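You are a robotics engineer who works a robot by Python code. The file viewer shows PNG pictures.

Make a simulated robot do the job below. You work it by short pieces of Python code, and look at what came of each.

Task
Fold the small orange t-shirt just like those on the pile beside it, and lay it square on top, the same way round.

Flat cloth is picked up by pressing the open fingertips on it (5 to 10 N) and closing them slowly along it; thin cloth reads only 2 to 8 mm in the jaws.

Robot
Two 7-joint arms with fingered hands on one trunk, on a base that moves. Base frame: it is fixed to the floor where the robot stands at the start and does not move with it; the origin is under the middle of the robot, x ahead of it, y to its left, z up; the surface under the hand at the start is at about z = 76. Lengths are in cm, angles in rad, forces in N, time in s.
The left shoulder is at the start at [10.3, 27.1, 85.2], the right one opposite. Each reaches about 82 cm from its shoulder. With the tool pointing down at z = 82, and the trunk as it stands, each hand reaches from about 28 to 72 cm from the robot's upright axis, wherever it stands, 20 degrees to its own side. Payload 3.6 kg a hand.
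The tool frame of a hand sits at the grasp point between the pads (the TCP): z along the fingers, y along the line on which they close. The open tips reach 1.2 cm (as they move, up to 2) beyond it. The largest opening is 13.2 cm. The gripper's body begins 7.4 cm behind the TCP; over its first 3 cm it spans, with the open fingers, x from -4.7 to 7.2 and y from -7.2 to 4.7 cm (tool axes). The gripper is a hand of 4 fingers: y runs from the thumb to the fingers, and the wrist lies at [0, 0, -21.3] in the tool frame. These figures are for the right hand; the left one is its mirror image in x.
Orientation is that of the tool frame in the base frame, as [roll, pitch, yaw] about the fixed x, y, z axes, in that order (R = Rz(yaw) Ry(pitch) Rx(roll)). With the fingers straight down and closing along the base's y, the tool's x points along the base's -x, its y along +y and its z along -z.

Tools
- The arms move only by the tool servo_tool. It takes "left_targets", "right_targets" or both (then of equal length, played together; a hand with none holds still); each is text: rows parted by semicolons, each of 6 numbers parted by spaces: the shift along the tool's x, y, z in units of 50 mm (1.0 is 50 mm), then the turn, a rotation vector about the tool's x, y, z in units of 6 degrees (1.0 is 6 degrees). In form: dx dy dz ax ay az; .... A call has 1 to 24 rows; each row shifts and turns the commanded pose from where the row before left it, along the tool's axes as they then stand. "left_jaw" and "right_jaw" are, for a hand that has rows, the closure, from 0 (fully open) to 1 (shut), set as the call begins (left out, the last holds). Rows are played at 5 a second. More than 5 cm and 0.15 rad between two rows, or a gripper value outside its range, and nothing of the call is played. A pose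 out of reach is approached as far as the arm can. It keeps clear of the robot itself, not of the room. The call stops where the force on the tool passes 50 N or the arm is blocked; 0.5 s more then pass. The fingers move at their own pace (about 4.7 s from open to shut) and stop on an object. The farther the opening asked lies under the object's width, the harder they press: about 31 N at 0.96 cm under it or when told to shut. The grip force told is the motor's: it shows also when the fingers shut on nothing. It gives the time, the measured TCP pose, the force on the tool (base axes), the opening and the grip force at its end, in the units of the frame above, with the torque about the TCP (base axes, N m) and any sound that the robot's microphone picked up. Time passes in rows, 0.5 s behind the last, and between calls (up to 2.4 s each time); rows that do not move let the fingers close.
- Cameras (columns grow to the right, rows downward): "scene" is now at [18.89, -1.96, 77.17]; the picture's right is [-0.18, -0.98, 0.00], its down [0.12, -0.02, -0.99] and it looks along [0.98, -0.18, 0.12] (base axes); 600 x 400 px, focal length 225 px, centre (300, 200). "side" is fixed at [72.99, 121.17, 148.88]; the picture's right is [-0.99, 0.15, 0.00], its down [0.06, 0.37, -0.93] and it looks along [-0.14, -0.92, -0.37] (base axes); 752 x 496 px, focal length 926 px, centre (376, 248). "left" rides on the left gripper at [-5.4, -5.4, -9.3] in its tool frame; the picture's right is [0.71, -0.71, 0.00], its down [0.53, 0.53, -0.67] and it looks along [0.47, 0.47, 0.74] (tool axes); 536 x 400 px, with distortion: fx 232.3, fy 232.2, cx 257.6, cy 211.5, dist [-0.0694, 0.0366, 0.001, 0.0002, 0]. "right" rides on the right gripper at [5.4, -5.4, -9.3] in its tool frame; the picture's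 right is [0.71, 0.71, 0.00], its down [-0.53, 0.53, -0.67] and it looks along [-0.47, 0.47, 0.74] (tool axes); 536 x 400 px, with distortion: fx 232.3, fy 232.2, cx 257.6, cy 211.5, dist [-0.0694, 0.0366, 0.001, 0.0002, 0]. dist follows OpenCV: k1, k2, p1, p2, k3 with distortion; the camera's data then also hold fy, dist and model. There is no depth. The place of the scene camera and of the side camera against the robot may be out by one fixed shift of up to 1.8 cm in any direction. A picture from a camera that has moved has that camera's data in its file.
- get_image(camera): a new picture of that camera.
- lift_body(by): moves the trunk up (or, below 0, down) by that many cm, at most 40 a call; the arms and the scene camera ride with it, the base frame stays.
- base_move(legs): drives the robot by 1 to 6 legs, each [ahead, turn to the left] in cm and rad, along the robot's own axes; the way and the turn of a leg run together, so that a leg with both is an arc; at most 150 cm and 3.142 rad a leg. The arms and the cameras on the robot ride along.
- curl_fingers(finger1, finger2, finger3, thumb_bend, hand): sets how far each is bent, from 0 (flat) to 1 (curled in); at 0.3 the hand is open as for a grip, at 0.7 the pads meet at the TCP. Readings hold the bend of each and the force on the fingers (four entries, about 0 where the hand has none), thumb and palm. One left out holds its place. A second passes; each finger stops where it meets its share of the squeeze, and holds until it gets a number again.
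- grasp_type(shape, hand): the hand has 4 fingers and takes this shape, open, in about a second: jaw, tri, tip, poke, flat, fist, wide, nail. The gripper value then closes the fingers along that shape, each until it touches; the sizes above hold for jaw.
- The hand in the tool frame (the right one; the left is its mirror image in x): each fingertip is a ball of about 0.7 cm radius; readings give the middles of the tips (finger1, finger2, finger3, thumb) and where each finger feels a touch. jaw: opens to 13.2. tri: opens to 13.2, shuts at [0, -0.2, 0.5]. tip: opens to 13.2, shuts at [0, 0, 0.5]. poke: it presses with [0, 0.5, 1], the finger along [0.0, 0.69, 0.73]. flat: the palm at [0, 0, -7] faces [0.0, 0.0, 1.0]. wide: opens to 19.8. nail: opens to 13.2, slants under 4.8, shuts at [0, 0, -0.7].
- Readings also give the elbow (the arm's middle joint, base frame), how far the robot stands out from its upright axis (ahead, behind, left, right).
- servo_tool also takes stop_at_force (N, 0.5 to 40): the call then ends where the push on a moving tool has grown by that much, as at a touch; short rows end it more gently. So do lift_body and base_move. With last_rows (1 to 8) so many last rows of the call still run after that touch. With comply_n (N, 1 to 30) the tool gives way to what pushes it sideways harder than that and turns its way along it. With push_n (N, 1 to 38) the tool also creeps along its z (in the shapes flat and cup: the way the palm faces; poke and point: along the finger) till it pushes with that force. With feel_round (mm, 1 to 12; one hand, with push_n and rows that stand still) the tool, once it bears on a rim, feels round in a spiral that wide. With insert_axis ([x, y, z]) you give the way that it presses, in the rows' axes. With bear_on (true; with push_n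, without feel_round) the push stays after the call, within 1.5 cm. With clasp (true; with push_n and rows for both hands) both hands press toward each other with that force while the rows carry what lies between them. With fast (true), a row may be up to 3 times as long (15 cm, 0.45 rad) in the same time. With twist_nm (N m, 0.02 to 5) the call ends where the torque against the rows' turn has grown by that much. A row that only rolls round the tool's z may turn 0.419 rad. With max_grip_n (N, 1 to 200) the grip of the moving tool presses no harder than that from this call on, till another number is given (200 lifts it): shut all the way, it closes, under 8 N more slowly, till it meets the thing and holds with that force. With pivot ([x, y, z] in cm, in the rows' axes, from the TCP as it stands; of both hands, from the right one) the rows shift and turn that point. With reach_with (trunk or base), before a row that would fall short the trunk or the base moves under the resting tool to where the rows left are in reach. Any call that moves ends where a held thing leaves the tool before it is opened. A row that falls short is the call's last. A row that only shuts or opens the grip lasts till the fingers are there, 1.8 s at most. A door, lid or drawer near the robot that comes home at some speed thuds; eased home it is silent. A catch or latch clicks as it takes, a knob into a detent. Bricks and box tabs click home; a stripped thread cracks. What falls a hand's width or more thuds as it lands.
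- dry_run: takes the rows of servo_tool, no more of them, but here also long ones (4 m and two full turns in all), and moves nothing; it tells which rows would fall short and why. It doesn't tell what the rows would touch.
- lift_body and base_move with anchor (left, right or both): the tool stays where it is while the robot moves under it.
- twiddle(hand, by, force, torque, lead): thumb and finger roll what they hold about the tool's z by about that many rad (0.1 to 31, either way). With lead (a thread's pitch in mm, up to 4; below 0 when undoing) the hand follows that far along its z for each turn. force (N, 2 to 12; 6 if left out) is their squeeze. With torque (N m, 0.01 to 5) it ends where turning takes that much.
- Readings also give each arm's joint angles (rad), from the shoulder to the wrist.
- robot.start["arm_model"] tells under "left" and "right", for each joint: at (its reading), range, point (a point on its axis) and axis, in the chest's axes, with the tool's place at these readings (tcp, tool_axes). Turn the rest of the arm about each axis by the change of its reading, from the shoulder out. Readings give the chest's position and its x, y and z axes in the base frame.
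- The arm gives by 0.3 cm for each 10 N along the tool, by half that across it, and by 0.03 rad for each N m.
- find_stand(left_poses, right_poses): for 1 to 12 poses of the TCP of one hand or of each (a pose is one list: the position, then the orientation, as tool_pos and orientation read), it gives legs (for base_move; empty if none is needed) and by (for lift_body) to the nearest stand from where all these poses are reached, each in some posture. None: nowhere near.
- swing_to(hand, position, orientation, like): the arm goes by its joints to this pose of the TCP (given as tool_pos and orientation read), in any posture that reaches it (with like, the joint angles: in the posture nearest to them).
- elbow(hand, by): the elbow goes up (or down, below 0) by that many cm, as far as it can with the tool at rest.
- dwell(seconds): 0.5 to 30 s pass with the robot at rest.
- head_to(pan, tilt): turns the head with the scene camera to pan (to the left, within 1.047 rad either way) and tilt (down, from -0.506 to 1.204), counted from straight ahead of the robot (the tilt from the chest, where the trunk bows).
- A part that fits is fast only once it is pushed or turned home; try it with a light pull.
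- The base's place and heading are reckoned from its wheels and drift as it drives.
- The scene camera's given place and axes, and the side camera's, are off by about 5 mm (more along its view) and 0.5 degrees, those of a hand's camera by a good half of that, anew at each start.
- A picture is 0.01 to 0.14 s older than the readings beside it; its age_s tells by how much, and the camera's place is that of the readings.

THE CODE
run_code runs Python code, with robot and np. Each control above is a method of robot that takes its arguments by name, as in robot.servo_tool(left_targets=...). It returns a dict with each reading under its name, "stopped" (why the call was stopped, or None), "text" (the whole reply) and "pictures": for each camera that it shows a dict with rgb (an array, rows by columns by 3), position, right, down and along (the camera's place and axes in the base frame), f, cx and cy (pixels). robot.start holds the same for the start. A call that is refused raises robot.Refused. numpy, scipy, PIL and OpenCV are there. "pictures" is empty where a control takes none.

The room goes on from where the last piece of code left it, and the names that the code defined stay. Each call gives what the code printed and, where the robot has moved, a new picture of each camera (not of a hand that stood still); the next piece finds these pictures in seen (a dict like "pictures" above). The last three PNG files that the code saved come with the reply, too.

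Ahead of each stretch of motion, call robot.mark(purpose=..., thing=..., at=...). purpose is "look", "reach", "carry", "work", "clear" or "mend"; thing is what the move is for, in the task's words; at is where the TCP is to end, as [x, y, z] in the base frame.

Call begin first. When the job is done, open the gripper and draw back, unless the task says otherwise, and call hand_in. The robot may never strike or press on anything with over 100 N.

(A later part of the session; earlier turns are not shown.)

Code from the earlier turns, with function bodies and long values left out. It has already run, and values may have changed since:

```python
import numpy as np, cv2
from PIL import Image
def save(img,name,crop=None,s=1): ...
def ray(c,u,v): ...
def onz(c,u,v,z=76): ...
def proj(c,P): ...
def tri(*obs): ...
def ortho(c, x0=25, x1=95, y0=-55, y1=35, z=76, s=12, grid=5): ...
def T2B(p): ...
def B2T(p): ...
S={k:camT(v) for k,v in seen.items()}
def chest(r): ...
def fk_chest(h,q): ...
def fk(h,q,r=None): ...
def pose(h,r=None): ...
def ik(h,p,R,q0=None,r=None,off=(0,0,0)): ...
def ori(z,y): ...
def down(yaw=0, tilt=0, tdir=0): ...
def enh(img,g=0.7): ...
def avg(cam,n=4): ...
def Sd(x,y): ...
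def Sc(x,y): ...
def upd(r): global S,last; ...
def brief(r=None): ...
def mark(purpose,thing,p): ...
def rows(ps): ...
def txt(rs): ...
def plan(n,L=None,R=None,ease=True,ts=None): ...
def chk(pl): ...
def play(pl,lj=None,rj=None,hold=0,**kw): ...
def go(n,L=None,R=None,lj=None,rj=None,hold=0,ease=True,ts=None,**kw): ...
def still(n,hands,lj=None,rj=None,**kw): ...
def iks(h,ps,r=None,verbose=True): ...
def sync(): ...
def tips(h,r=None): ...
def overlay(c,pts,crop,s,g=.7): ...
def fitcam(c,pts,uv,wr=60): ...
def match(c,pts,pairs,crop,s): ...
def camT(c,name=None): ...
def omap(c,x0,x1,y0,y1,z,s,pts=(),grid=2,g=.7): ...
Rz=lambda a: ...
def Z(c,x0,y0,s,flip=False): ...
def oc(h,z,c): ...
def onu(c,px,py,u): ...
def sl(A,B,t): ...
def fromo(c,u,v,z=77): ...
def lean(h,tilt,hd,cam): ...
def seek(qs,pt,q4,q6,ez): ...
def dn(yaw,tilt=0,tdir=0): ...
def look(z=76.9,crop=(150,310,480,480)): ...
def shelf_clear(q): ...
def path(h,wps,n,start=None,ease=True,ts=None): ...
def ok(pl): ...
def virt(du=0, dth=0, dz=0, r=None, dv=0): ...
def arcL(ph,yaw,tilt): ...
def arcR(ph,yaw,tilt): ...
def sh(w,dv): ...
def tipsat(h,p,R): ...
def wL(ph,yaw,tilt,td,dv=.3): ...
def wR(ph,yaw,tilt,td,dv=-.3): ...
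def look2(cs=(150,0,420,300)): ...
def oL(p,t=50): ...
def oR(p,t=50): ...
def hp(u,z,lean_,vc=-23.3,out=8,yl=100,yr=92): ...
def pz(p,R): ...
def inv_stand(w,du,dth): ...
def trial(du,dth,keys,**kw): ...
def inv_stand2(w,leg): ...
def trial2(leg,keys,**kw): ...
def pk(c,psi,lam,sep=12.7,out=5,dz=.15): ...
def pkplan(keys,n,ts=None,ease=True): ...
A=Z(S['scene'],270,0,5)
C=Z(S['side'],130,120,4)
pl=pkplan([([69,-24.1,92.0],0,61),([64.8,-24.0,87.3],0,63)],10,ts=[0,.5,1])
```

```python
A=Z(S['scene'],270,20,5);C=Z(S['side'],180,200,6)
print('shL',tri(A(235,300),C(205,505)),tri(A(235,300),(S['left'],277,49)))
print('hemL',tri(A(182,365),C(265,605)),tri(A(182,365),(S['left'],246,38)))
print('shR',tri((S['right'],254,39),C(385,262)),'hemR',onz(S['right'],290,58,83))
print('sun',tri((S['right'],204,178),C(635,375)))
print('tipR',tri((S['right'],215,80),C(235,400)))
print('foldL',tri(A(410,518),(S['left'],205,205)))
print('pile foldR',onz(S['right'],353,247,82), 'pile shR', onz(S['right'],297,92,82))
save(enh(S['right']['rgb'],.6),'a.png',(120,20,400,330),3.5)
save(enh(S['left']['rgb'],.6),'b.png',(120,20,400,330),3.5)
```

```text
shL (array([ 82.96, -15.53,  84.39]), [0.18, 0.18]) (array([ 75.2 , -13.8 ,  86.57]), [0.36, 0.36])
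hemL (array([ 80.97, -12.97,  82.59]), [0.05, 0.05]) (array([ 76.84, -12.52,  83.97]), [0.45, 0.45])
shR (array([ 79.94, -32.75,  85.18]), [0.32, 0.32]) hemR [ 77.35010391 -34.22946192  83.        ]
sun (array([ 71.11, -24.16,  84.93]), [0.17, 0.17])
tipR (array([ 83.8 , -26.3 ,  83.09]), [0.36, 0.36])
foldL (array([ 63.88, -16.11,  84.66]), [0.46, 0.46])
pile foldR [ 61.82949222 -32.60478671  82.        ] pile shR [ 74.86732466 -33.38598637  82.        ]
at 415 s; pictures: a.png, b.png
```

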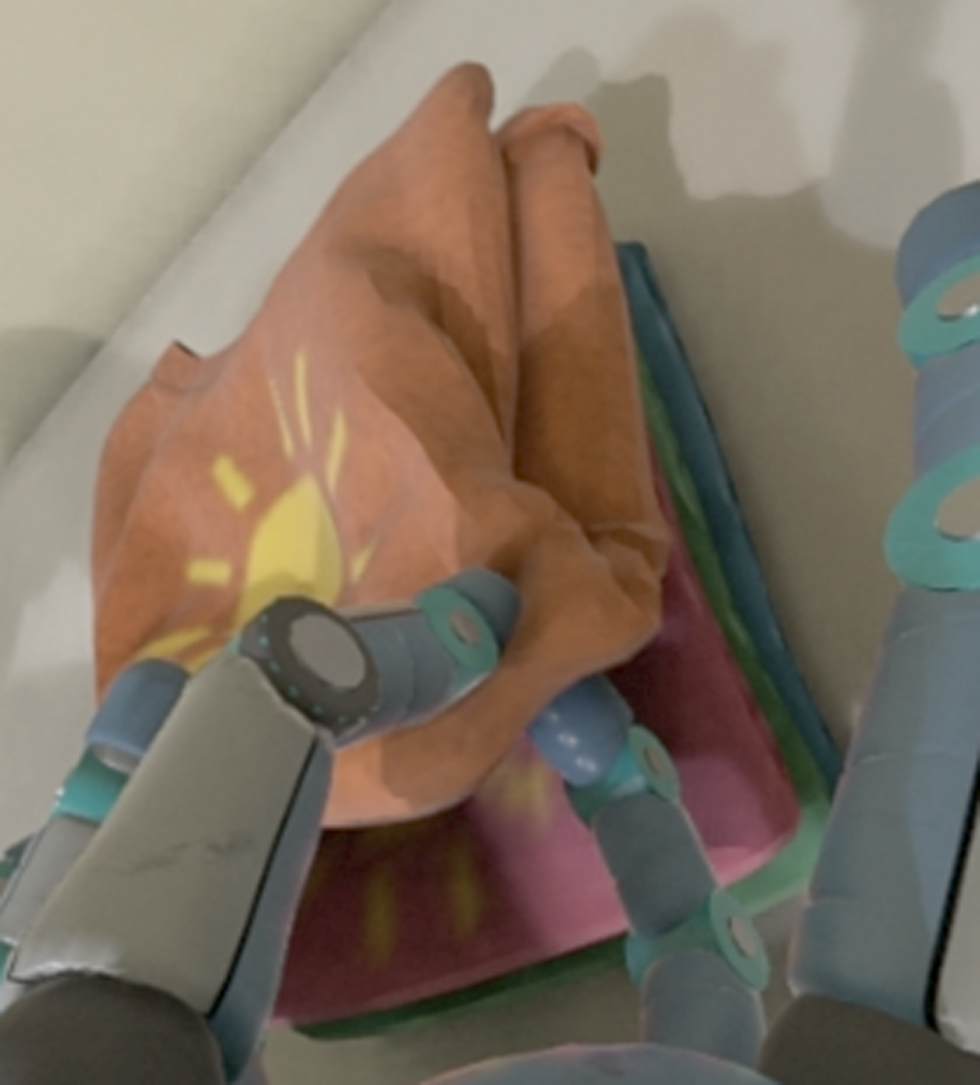

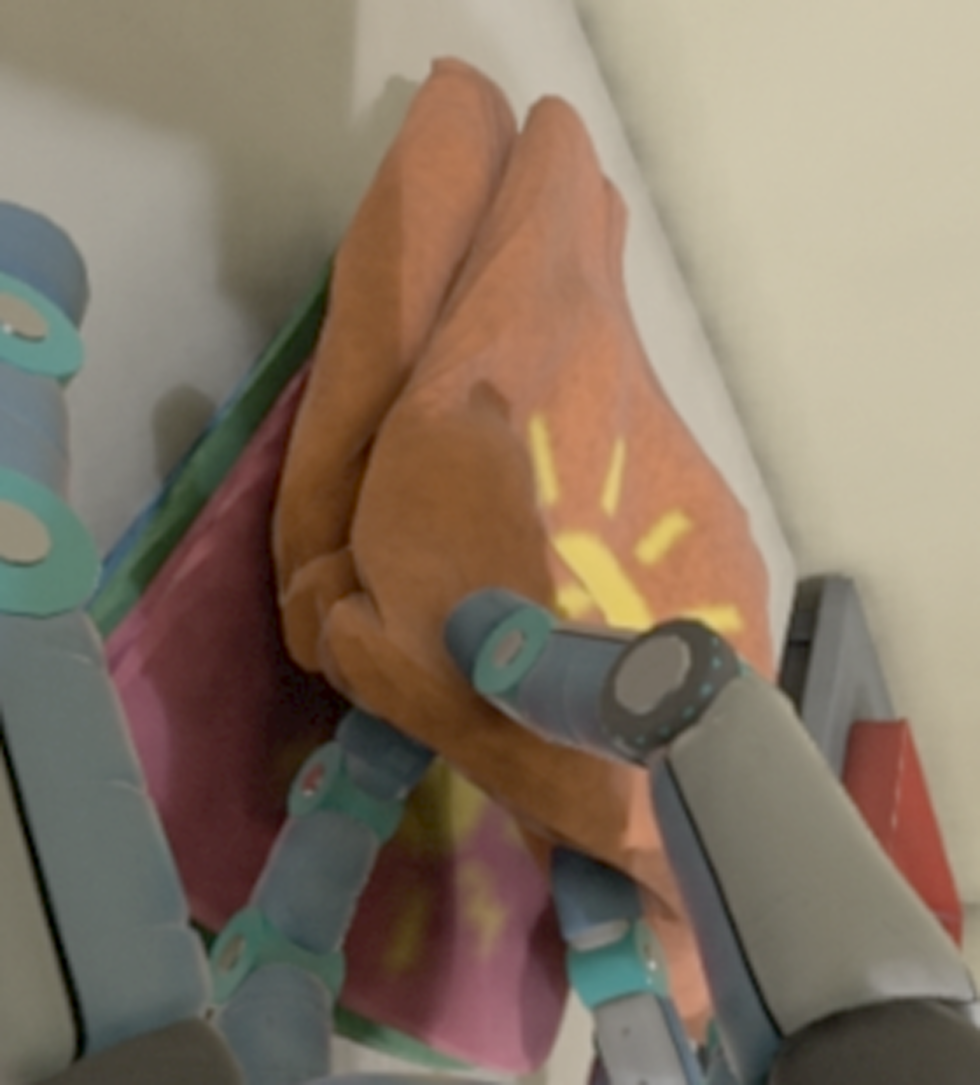

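```python
pl=pkplan([([61.7,-23.7,85.3],0,63,13.4)],7)
w=pk([57.5,-23.7,85.6],0,60,14.5)
p2={h:pl[h]+path(h,[w[i]],4,start=pl[h][-1])[1:] for i,h in enumerate(('left','right'))}
print(ok(p2))
if ok(pl):
    play(pl)
    S['right']=avg('right',2);S['left']=avg('left',2);S['scene']=avg('scene',3);S['side']=avg('side',2)
    save(enh(S['side']['rgb'],.6),'a.png',(180,200,400,350),6)
    save(np.hstack([enh(S['left']['rgb'],.6)[:330,120:400],enh(S['right']['rgb'],.6)[:330,120:400]]),'b.png',None,2.6)
    print(tips('left').round(1),tips('right').round(1))
```

```text
True
t=418.6 stopped=None
 left p=[ 61.76 -16.94  85.24] z=[ 0.89 -0.09 -0.45] y=[-0.46 -0.26 -0.85] F=[0.6 0.2 0. ] open=1.39 grip=22.4 ff=[0.0, 0.0, 0.1, 0.1, 0.1, 0.0]
 right p=[ 61.74 -30.36  85.38] z=[ 0.89  0.09 -0.45] y=[-0.45 -0.07 -0.89] F=[ 1.5  0.1 -0.3] open=1.08 grip=22.2 ff=[0.0, 0.0, 0.0, 0.1, 0.0, 0.0]
[[ 61.7  -9.7  83. ]
 [ 61.1 -17.4  83.8]
 [ 62.5 -24.2  87. ]
 [ 62.  -16.9  85. ]] [[ 63.  -37.8  85.4]
 [ 61.3 -30.5  83.9]
 [ 61.2 -22.8  85. ]
 [ 62.1 -30.3  85.3]]
at 419 s; pictures: scene, right, left, side, a.png, b.png
```

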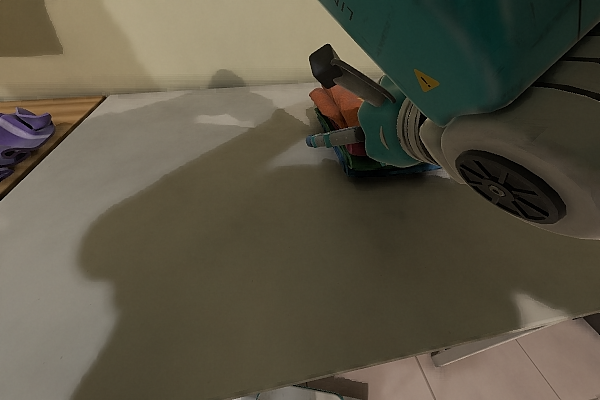

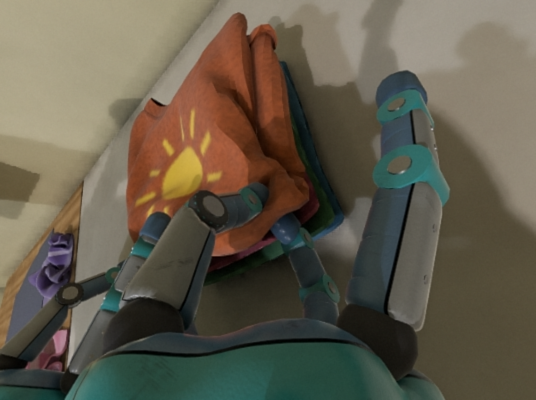

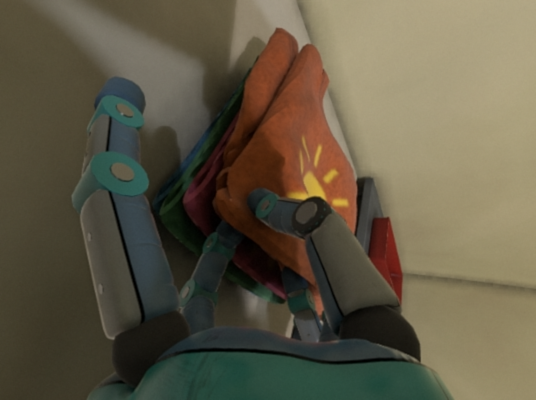

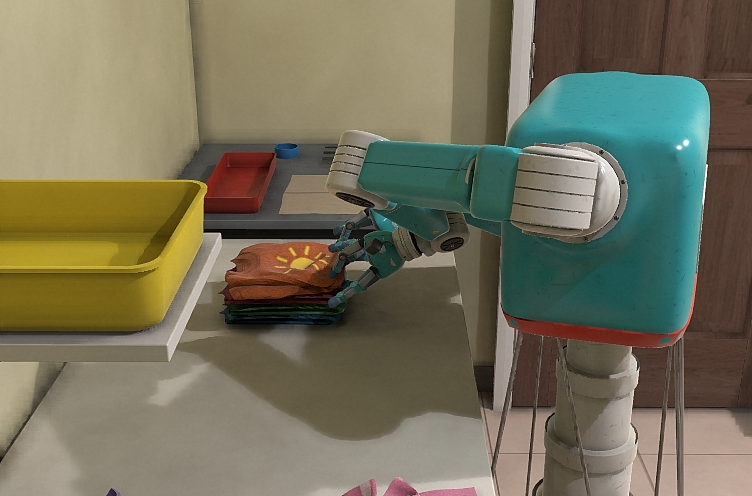

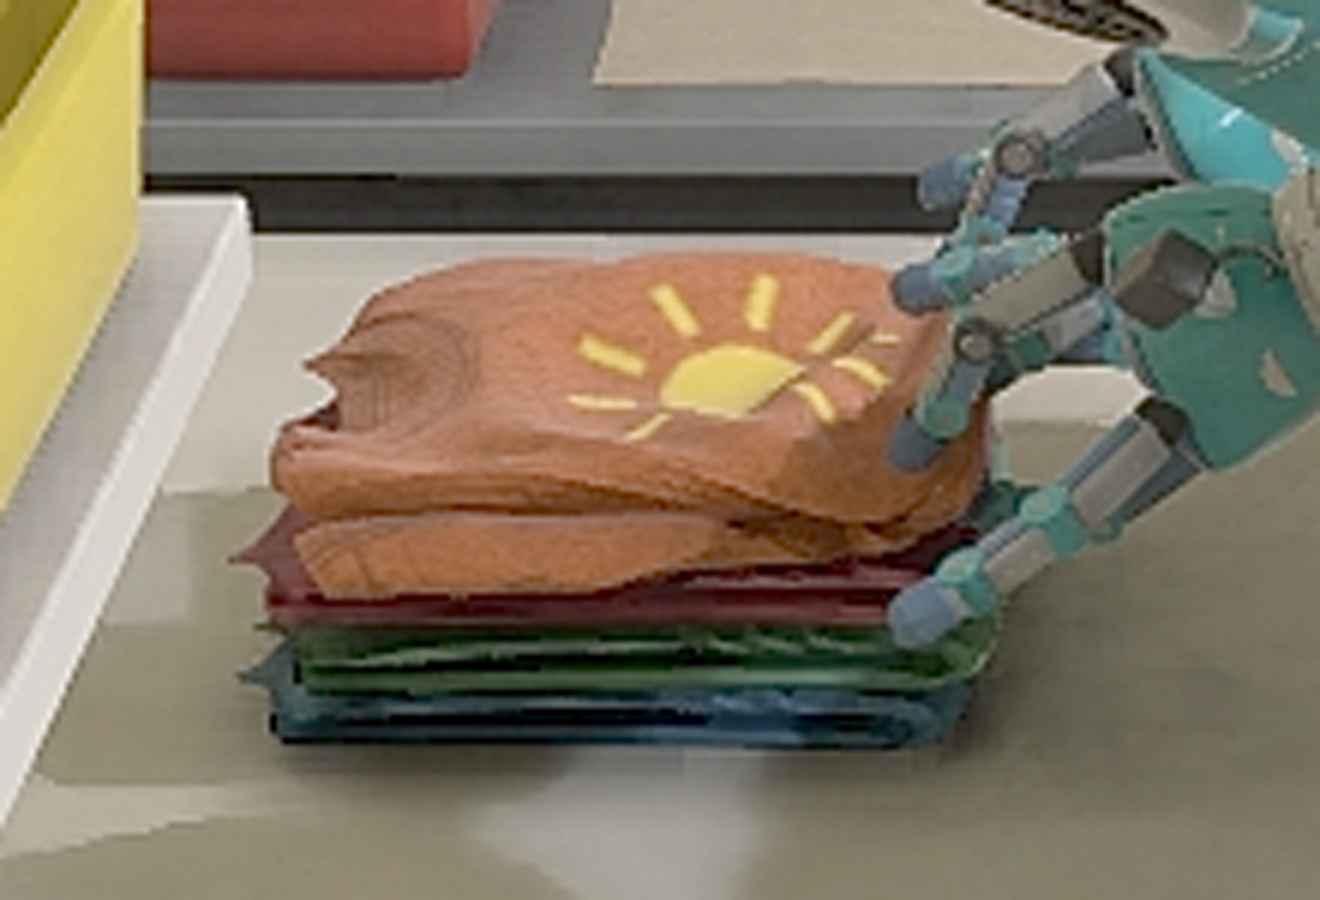

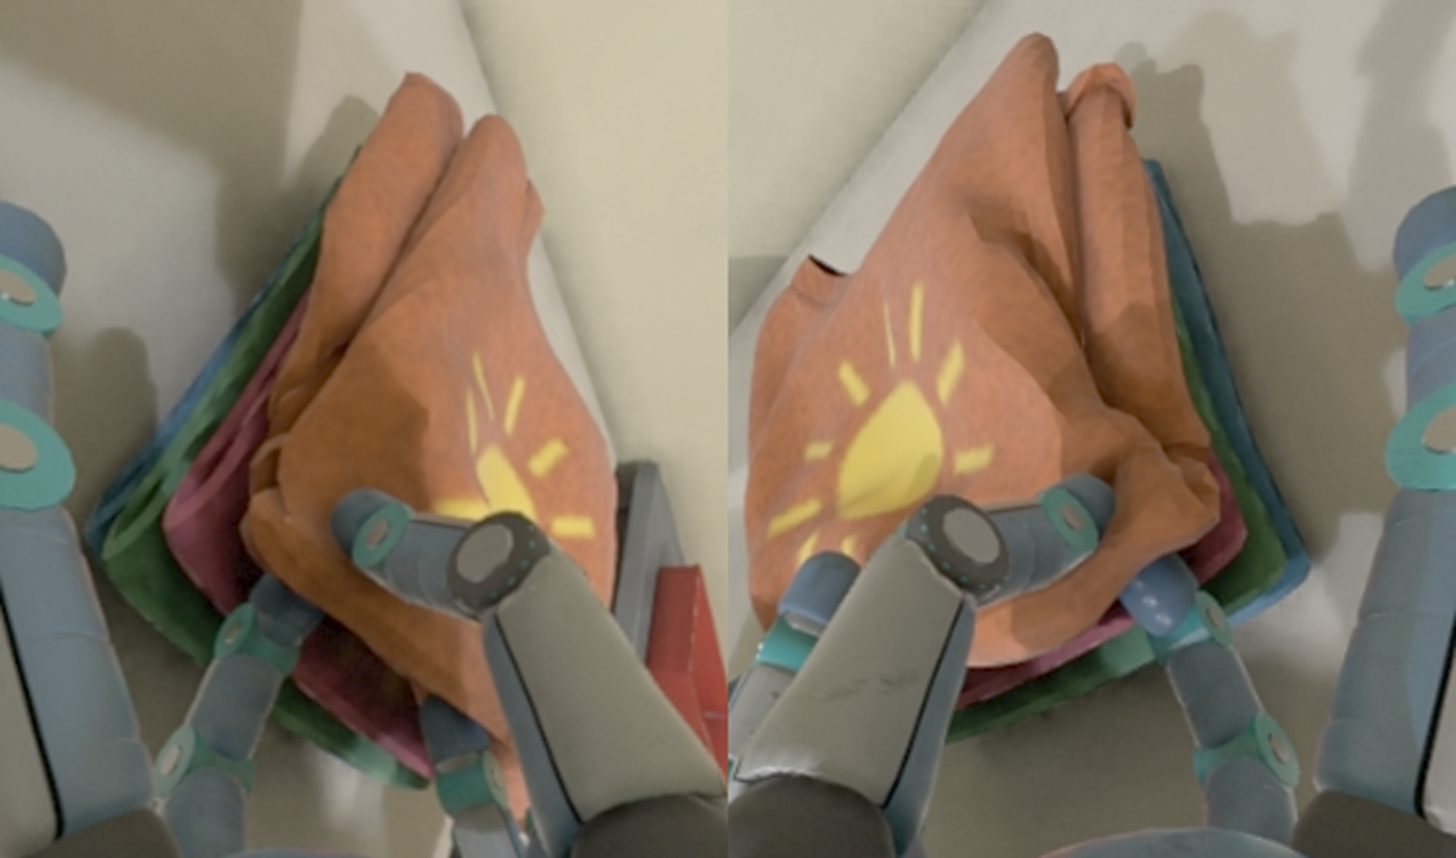

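```python
pl=pkplan([([62.0,-23.7,85.6],0,63,13.6),([58.0,-23.7,85.7],0,59,14.8),([56.5,-23.7,90],0,42,19)],15,ts=[0,.27,.6,1])
if ok(pl):
    mark('clear','folded orange t-shirt',[56.5,-33.2,90])
    play(pl,lj=.77,rj=.77)
    S['right']=avg('right',2);S['left']=avg('left',2);S['scene']=avg('scene',3);S['side']=avg('side',3)
    save(enh(S['side']['rgb'],.6),'a.png',(200,215,380,340),7)
    save(np.hstack([enh(S['left']['rgb'],.6)[:300,150:480],enh(S['right']['rgb'],.6)[:300,60:390]]),'b.png',None,2.3)
    save(enh(S['scene']['rgb'],.5),'c.png',(270,20,490,190),5)
```

```text
t=422.6 stopped=None
 left p=[ 56.48 -14.23  89.86] z=[ 0.67 -0.09 -0.74] y=[-0.73 -0.26 -0.63] F=[-0.1  0.6 -0.3] open=3.00 grip=0.0 ff=[0.0, 0.0, 0.0, 0.1, 0.0, 0.1]
 right p=[ 56.44 -33.2   90.1 ] z=[ 0.67  0.09 -0.74] y=[-0.74 -0.07 -0.67] F=[ 1.  -0.  -0.6] open=3.02 grip=0.1 ff=[0.0, 0.0, 0.0, 0.0, 0.1, 0.0]
at 423 s; pictures: scene, right, left, side, a.png, b.png, c.png
```

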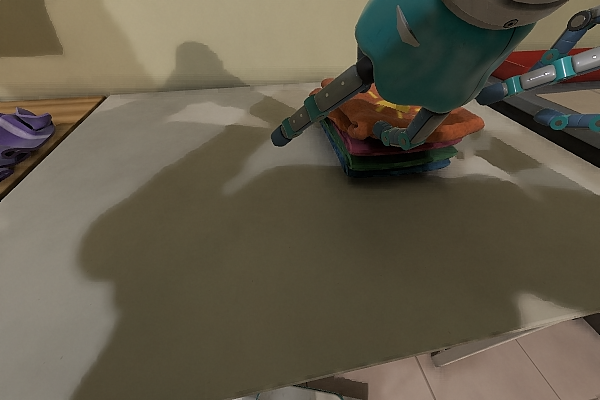

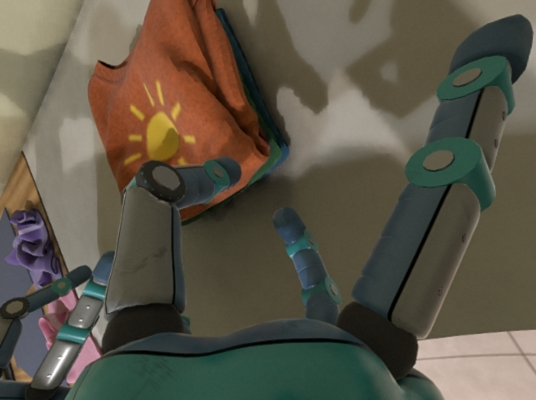

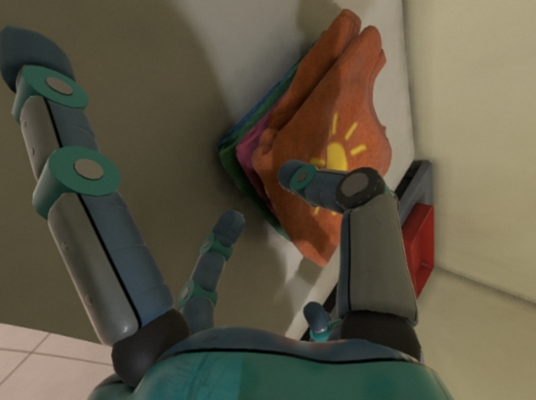

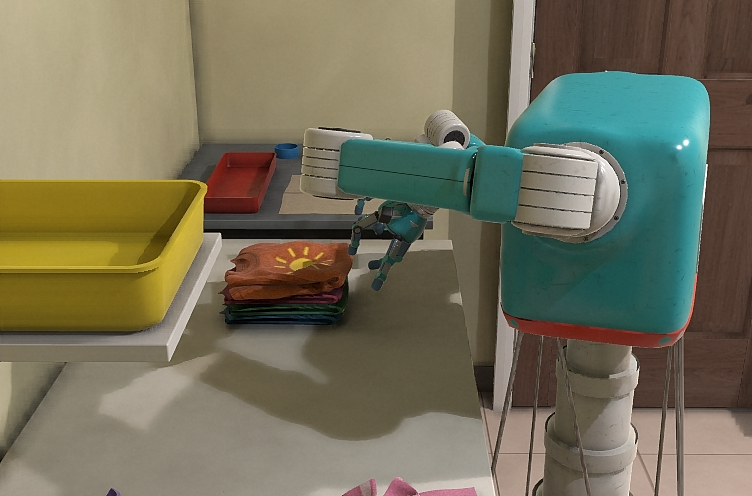

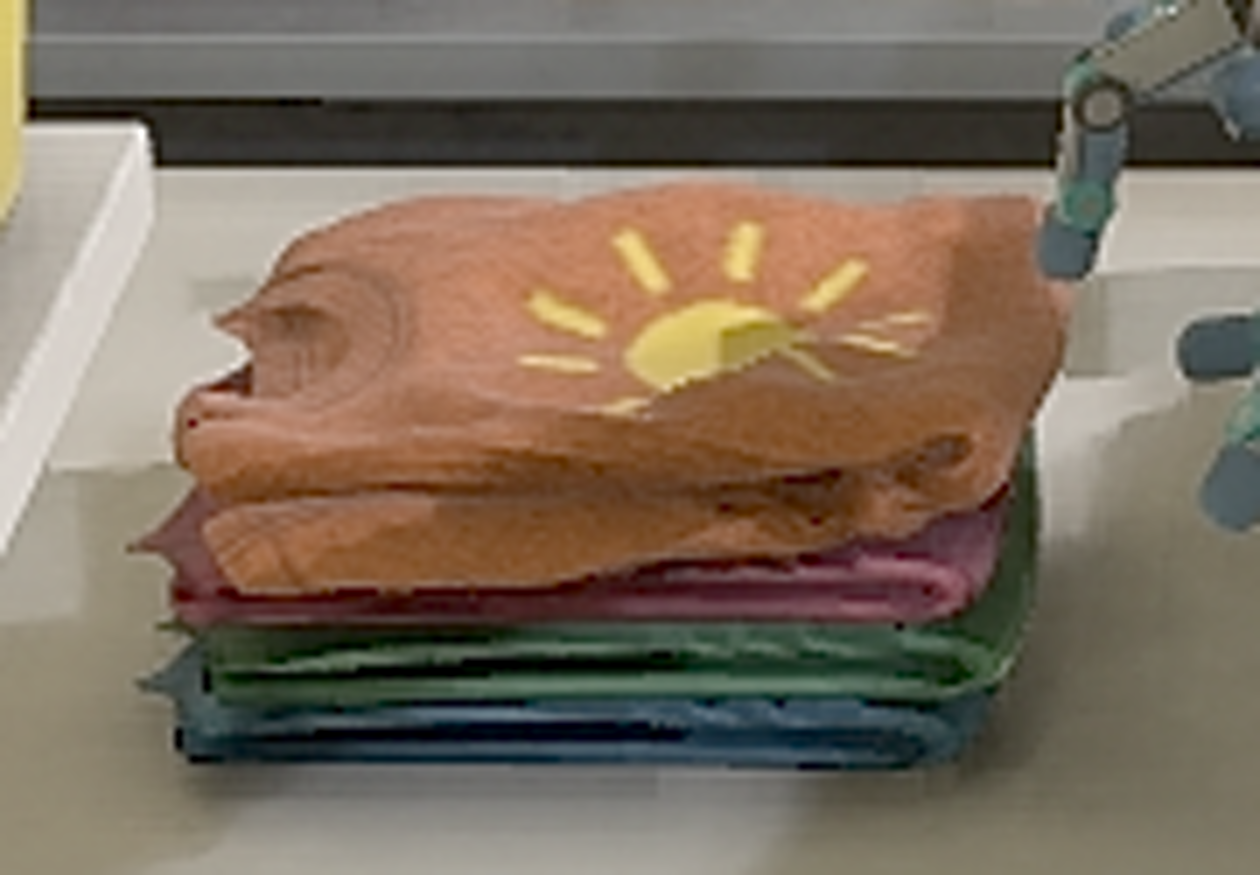

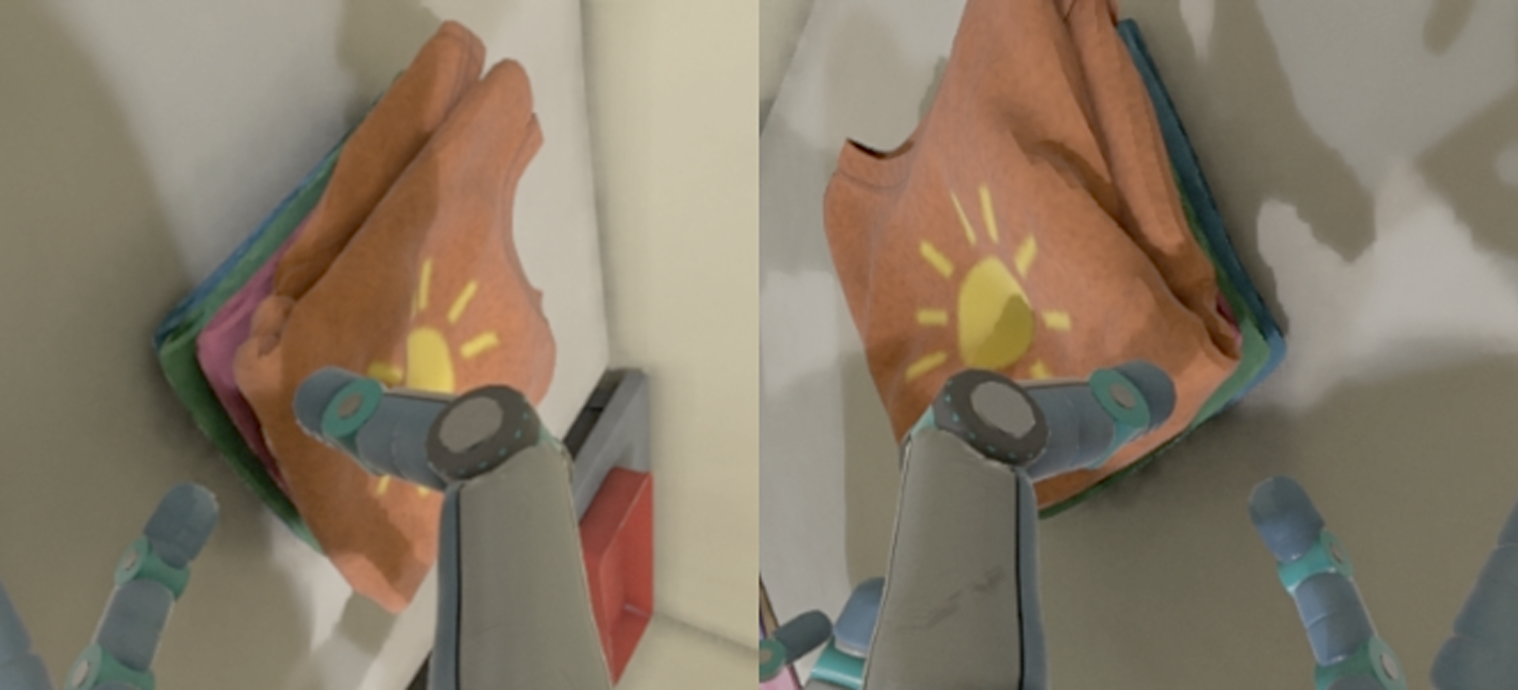

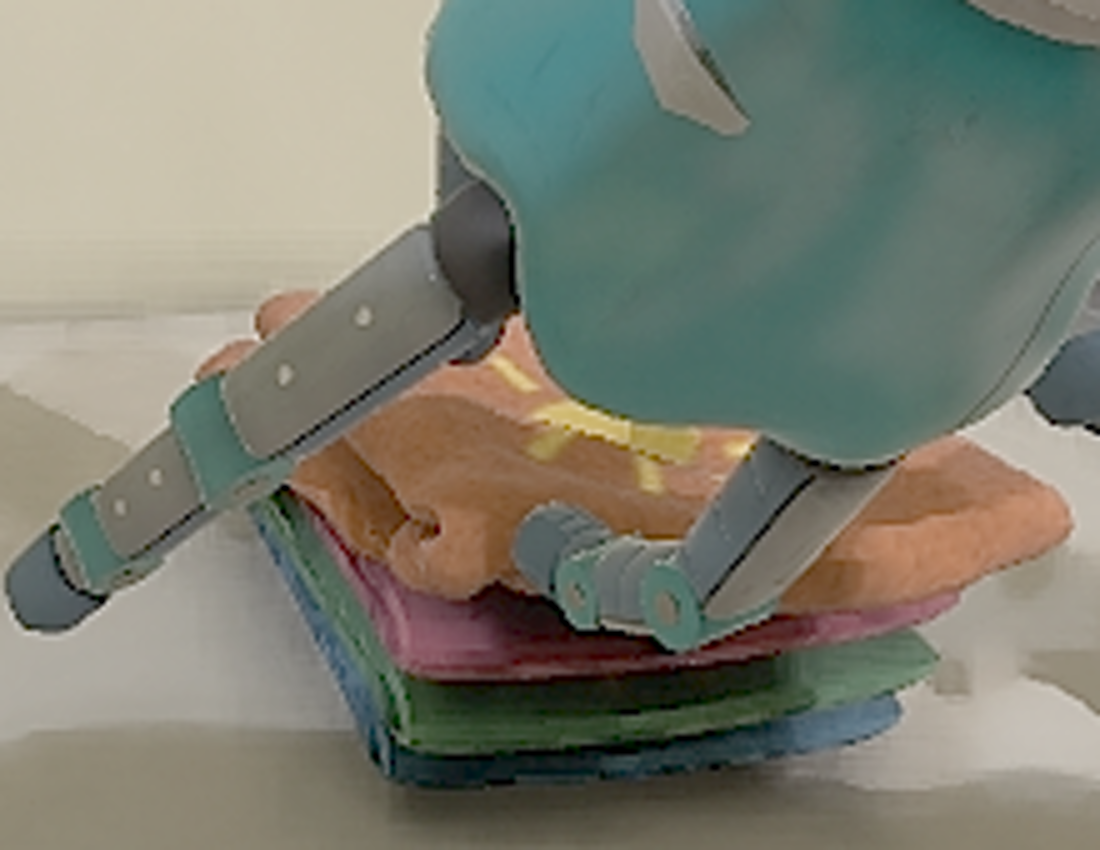

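```python
A=Z(S['scene'],270,20,5);C=Z(S['side'],200,215,7);Ll=Z(S['left'],150,0,2.3);Rr=Z(S['right'],60-330,0,2.3)
print('sun',tri(Rr(995,315),C(715,348)))
print('foldL',tri(A(420,585),Ll(243,385),C(1000,490)),tri(A(420,585),Ll(243,385)))
print('foldR',tri(A(1068,515),Rr(1238,355),Ll(400,608)))
print('shL',tri(A(265,305),Ll(510,62),C(190,470)))
print('hemL',tri(A(200,372),Ll(447,22),C(245,590)))
print('collar tipL',tri(Rr(848,142),Ll(535,115)),'tipR',tri(Ll(540,292),C(215,322)))
print('ray',tri(Rr(1058,322),C(745,250)),tri(Rr(1027,255),C(640,262)),tri(Rr(938,262),C(558,365)))
print('pink foldL',tri(A(400,665),Ll(198,345)))
Image.fromarray(np.hstack([omap(S[c],56,90,-38,-10,85,20,grid=2,g=.7) for c in ('left','right')])).save('a.png')
```

```text
sun (array([ 68.03, -23.75,  84.62]), [0.23, 0.23])
foldL (array([ 60.2 , -15.32,  84.58]), [0.67, 0.88, 0.28]) (array([ 59.43, -14.84,  85.4 ]), [0.7, 0.7])
foldR (array([ 59.89, -32.77,  84.9 ]), [0.28, 0.12, 0.26])
shL (array([ 80.57, -16.27,  84.3 ]), [0.49, 0.83, 0.4])
hemL (array([ 78.98, -13.45,  82.58]), [0.5, 0.61, 0.16])
collar tipL (array([ 81.25, -19.27,  84.07]), [0.29, 0.29]) tipR (array([ 82.53, -31.08,  82.12]), [0.43, 0.43])
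ray (array([ 66.45, -27.03,  85.47]), [1.38, 1.38]) (array([ 69.53, -26.87,  85.22]), [1.14, 1.14]) (array([ 71.99, -22.09,  84.84]), [0.21, 0.21])
pink foldL (array([ 60.39, -14.84,  82.28]), [0.29, 0.29])
at 423 s; pictures: a.png
```

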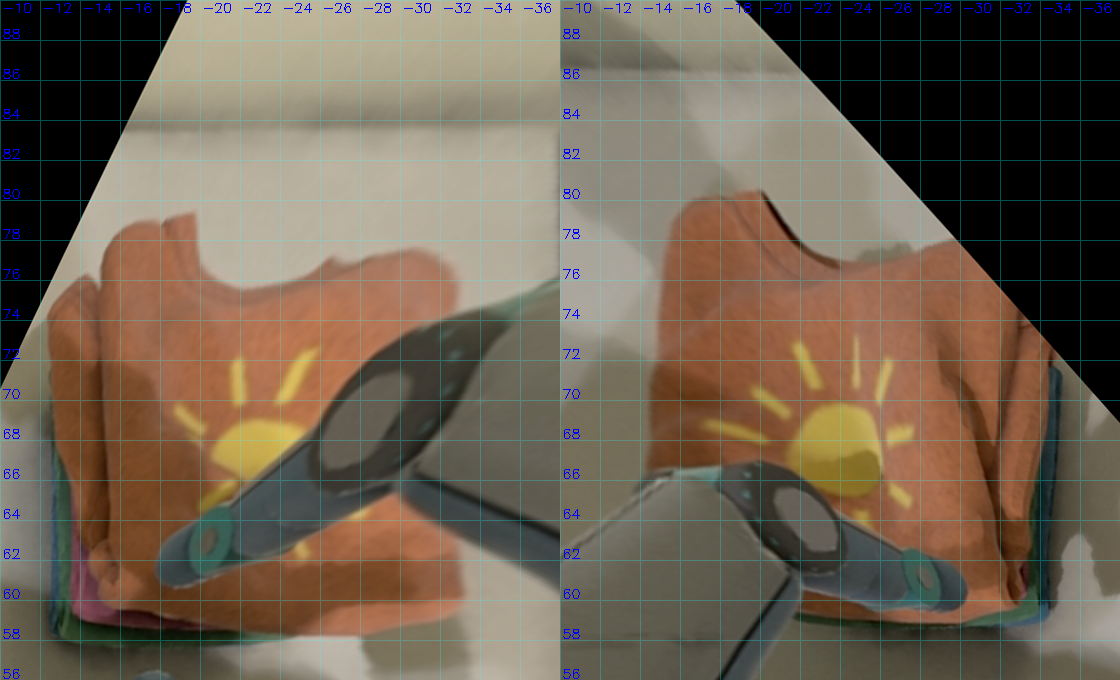

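```python
def atv(obs,v):
    o,d=ray(*obs); return (o+d*(v-o[1])/d[1]).round(1)
for nm,c,vs in (('right ridge',(720,183),(-27,-29,-31)),('right shoulder',(430,198),(-30,-32)),('right fold corner',(1020,198),(-31,-32.5)),('left ridge',(830,365),(-17,-18.5)),('left shoulder',(210,395),(-17,-19)),('neck',(330,268),(-27,-29))):
    print(nm,[atv(C(*c),v).tolist() for v in vs])
print(tri(A(440,397),C(830,365)))
print('right ridge',tri(Rr(1095,225),C(720,183)),tri(Rr(1075,240),C(720,183)),tri(Ll(555,350),C(720,183)))
```

```text
right ridge [[68.2, -27.0, 88.1], [68.4, -29.0, 87.4], [68.6, -31.0, 86.6]]
right shoulder [[76.4, -30.0, 86.6], [76.6, -32.0, 85.8]]
right fold corner [[60.5, -31.0, 86.1], [60.5, -32.5, 85.5]]
left ridge [[64.7, -17.0, 87.1], [64.8, -18.5, 86.4]]
left shoulder [[80.3, -17.0, 86.4], [80.7, -19.0, 85.5]]
neck [[78.7, -27.0, 85.8], [79.0, -29.0, 85.0]]
(array([ 64.62, -16.26,  87.38]), [0.0, 0.0])
right ridge (array([ 67.64, -30.73,  85.98]), [1.17, 1.17]) (array([ 67.56, -29.91,  86.29]), [1.17, 1.17]) (array([ 67.66, -21.03,  90.55]), [0.11, 0.11])
at 423 s; pictures: none, as the robot has not moved
```

```python
def patpose(z,u=74.5,ln=83,hd=18,dv=4.7,vc=-23.7):
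    return ([u,vc+dv,z],lean('left',ln,-hd,-hd)),([u,vc-dv,z+.2],lean('right',ln,hd,hd))
def mkpat():
    a=patpose(94,63,66,14,8);b=patpose(93.5,73,80);c=patpose(90.5)
    return plan(20,L=[a[0],b[0],c[0]],R=[a[1],b[1],c[1]],ts=[0,.45,.83,1])
pl=mkpat(); d=patpose(86.8)
p2={h:pl[h]+path(h,[d[i]],3,start=pl[h][-1])[1:] for i,h in enumerate(('left','right'))}
chk(p2)
for h in p2: iks(h,p2[h])
```

```text
left n 23 max step cm 2.07 rad 0.175
right n 23 max step cm 2.07 rad 0.133
every row is in reach
left fingertips at the last pose, as now bent (base frame): [[73.5, -24.5, 93.6], [71.6, -29.4, 85.1], [65.9, -35.8, 80.1], [70.4, -32.3, 88.2]]
right fingertips at the last pose, as now bent (base frame): [[70.0, -46.7, 93.8], [69.6, -41.5, 85.4], [66.3, -33.6, 80.4], [69.5, -38.4, 88.5]]
left max err 0.00 q end [ 1.7  -0.04 -2.25  1.32 -2.75  1.45  1.73]
right max err 0.00 q end [ 0.55  0.51 -0.64  1.53 -2.57  0.19 -0.65]
at 423 s; pictures: scene, side
```

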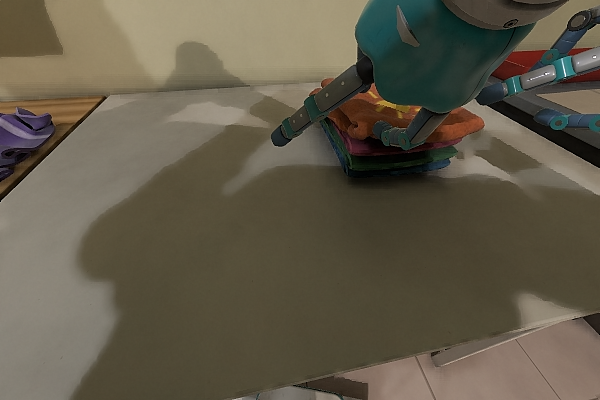

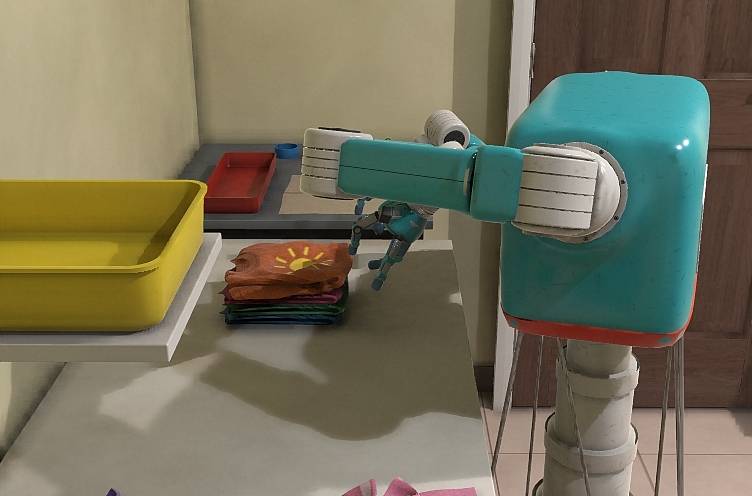

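```python
mark('reach','folded orange t-shirt on the pile',[74.5,-28.4,92])
upd(robot.grasp_type(shape='flat',hand='left')); upd(robot.grasp_type(shape='flat',hand='right'))
brief()
for h in ('left','right'):
    p,R=pose(h); print(((tips(h)-p)@R).round(1).tolist())
a=patpose(94.5,62,63,12,8.5);b=patpose(94.5,72.5,80);c=patpose(92)
pl=plan(22,L=[a[0],b[0],c[0]],R=[a[1],b[1],c[1]],ts=[0,.52,.88,1])
print([round(float(min(tipsat('left',*w)[:,2].min(),tipsat('right',*x)[:,2].min())),1) for w,x in zip(pl['left'],pl['right'])])
print([round(float(tipsat('left',*w)[np.argmin(tipsat('left',*w)[:,2]),0]),1) for w in pl['left']])
print(ok(pl))
```

```text
t=424.4 stopped=None
 left p=[ 56.48 -14.23  89.86] z=[ 0.67 -0.09 -0.74] y=[-0.73 -0.26 -0.63] F=[ 0.1  0.6 -0.2] open=0.00 grip=0.0 ff=[0.0, 0.0, 0.1, 0.0, 0.0, 0.1]
 right p=[ 56.45 -33.19  90.09] z=[ 0.67  0.09 -0.74] y=[-0.73 -0.07 -0.67] F=[ 1.1 -0.  -0.6] open=0.00 grip=0.1 ff=[0.0, 0.0, 0.1, 0.1, 0.1, 0.0]
[[-1.9, 0.0, 1.3], [-0.0, 2.3, 1.2], [1.8, -0.0, 1.3], [0.0, 1.9, -0.3]]
[[2.1, -0.1, 1.3], [0.0, 2.4, 1.3], [-2.1, -0.0, 1.3], [-0.0, 1.7, -0.3]]
[87.4, 87.8, 88.2, 88.7, 89.2, 89.7, 90.3, 90.8, 91.3, 91.8, 92.2, 92.5, 92.6, 92.6, 92.6, 92.6, 92.6, 92.7, 92.7, 92.6, 91.9, 91.0, 90.3]
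[55.6, 55.6, 55.8, 56.0, 56.3, 56.8, 57.4, 58.2, 59.1, 60.1, 61.1, 62.3, 63.5, 65.1, 66.9, 68.9, 70.7, 72.3, 73.5, 74.4, 75.0, 75.5, 75.9]
True
at 424 s; pictures: scene, right, left, side
```

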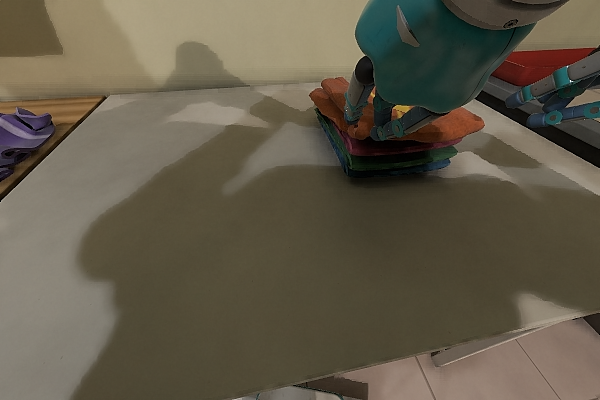

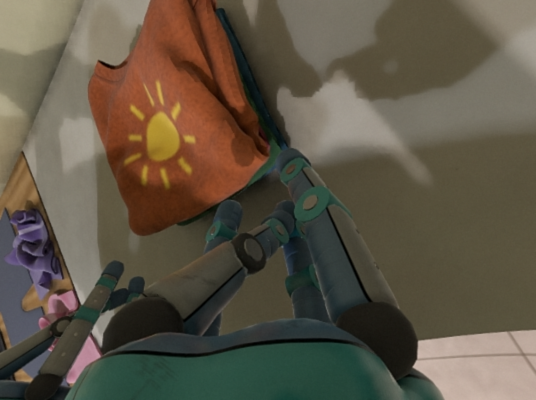

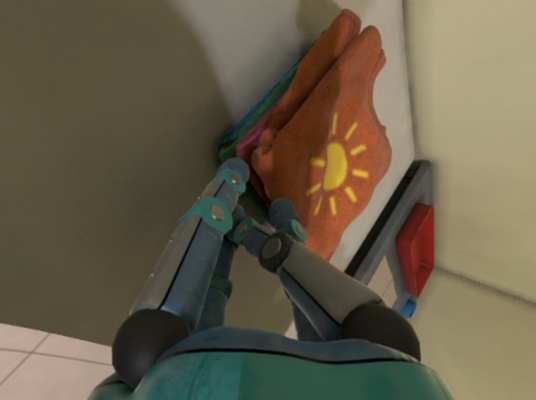

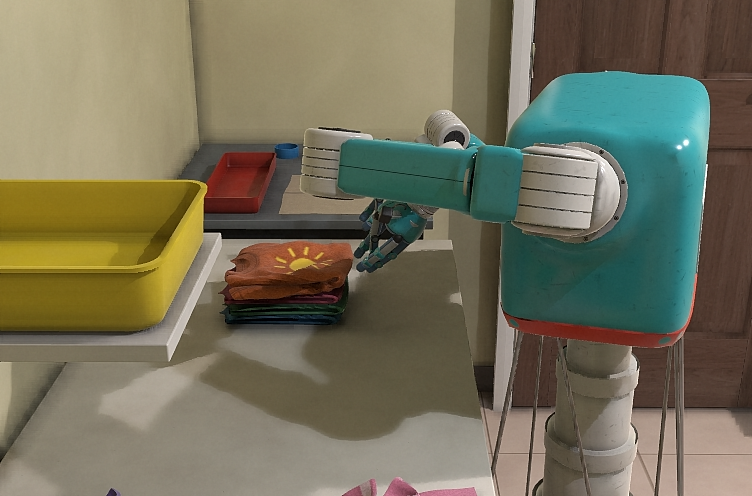

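```python
a=patpose(94,62,62,12,8.5);b=patpose(94,72,78,18,5.2);c=patpose(91.3,74,80,18,5.0)
pl=plan(22,L=[a[0],b[0],c[0]],R=[a[1],b[1],c[1]],ts=[0,.52,.88,1])
if ok(pl):
    play(pl)
    S['side']=avg('side',2); save(enh(S['side']['rgb'],.6),'a.png',(200,195,420,340),6)
    d=patpose(85.3,74,80,18,5.0); pl=plan(14,L=[d[0]],R=[d[1]],ease=False); print(ok(pl))
    print(tips('left').round(1),tips('right').round(1))
```

```text
t=429.3 stopped=None
 left p=[ 73.97 -18.68  91.23] z=[ 0.94 -0.3  -0.18] y=[ 0.1   0.71 -0.69] F=[ 0.1  0.3 -0.4] open=0.00 grip=0.0 ff=[0.1, 0.0, 0.0, 0.0, 0.0, 0.0]
 right p=[ 74.01 -28.78  91.48] z=[ 0.94  0.3  -0.17] y=[ 0.1  -0.71 -0.7 ] F=[ 1.3 -0.3 -0.5] open=12.60 grip=0.0 ff=[0.0, 0.0, 0.0, 0.0, 0.0, 0.0]
True
[[ 75.9 -17.9  92.3]
 [ 75.4 -17.5  89.4]
 [ 74.6 -20.2  89.8]
 [ 73.6 -17.1  90. ]] [[ 75.7 -29.6  92.6]
 [ 75.5 -30.   89.6]
 [ 74.6 -27.3  90. ]
 [ 73.7 -30.3  90.2]]
at 429 s; pictures: scene, right, left, side, a.png
```

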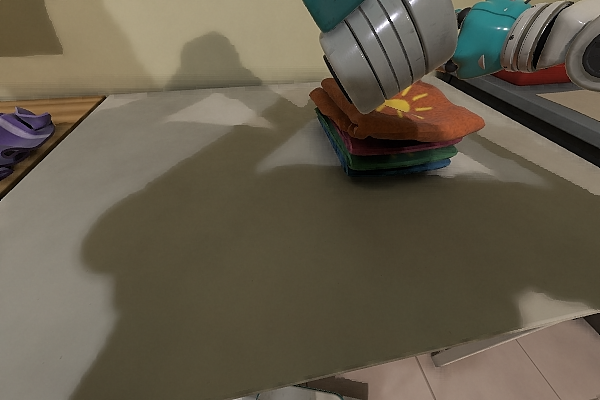

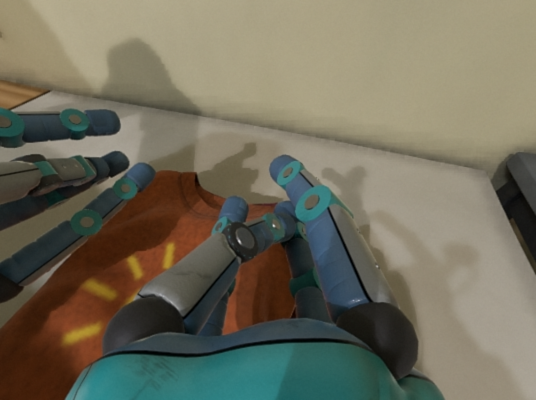

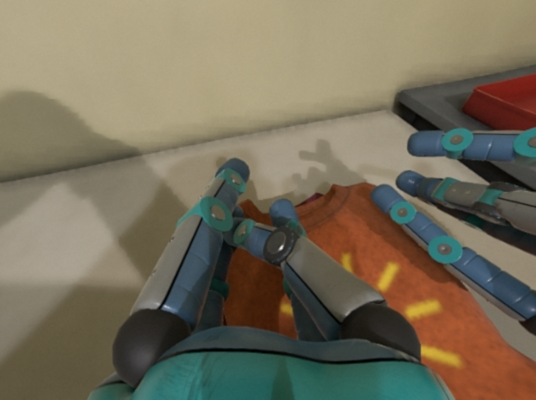

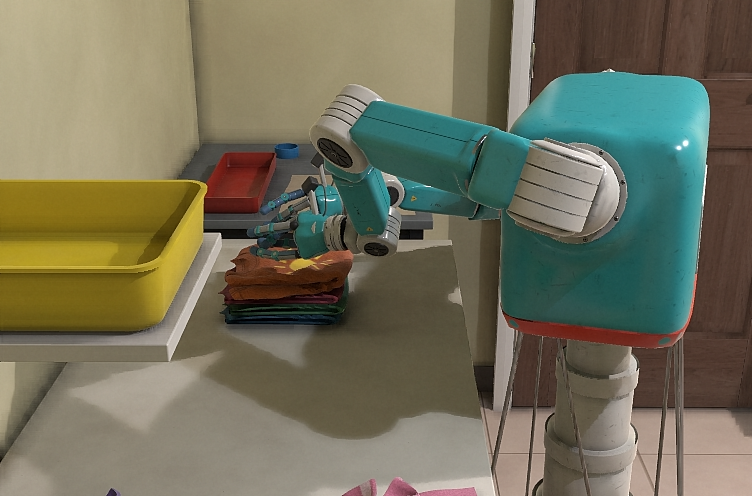

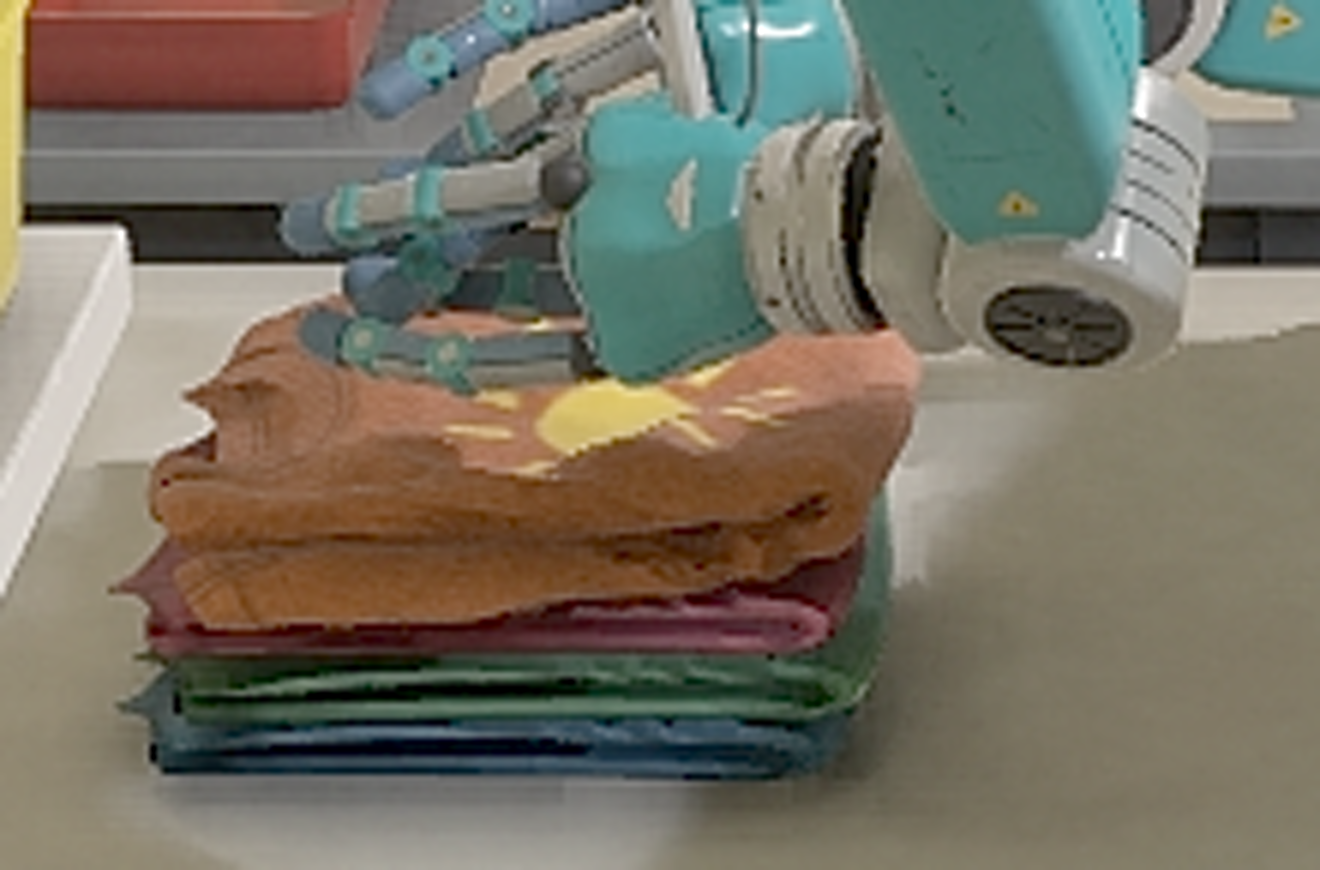

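```python
mark('work','folded orange t-shirt on the pile',[74,-28.7,85.8])
r=play(pl,stop_at_force=4)
S['side']=avg('side',2); save(enh(S['side']['rgb'],.6),'a.png',(200,195,420,340),6)
print(r['text'][:200])
```

```text
t=432.8 stopped=stopped in row 14 (right hand): the force on the tool changed by as much as was asked; the commanded pose now lies on the row's line, as far along as the tool got
 left p=[ 74.05 -18.82  85.72] z=[ 0.94 -0.3  -0.17] y=[ 0.1   0.71 -0.7 ] F=[-0.1  0.9  2.5] open=0.00 grip=0.0 ff=[0.1, 0.0, 0.0, 0.0, 0.0, 0.1]
 right p=[ 74.09 -28.61  86.21] z=[ 0.94  0.31 -0.17] y=[ 0.1  -0.71 -0.69] F=[ 2.  -0.7  2. ] open=12.60 grip=0.1 ff=[0.1, 0.0, 0.0, 0.0, 0.0, 0.0]
time_s: 432.8
left_tool_pos: [70.11, -30.38, 85.72]
left_orientation: [-1.817, 0.771, -2.218]
left_force: [0.0, 0.9, 2.5]
left_ft_torque: [0.04, 0.07, -0.21]
left_opening: 0.0
left_finger_force: 0.0
l
at 433 s; pictures: scene, right, left, side, a.png
```

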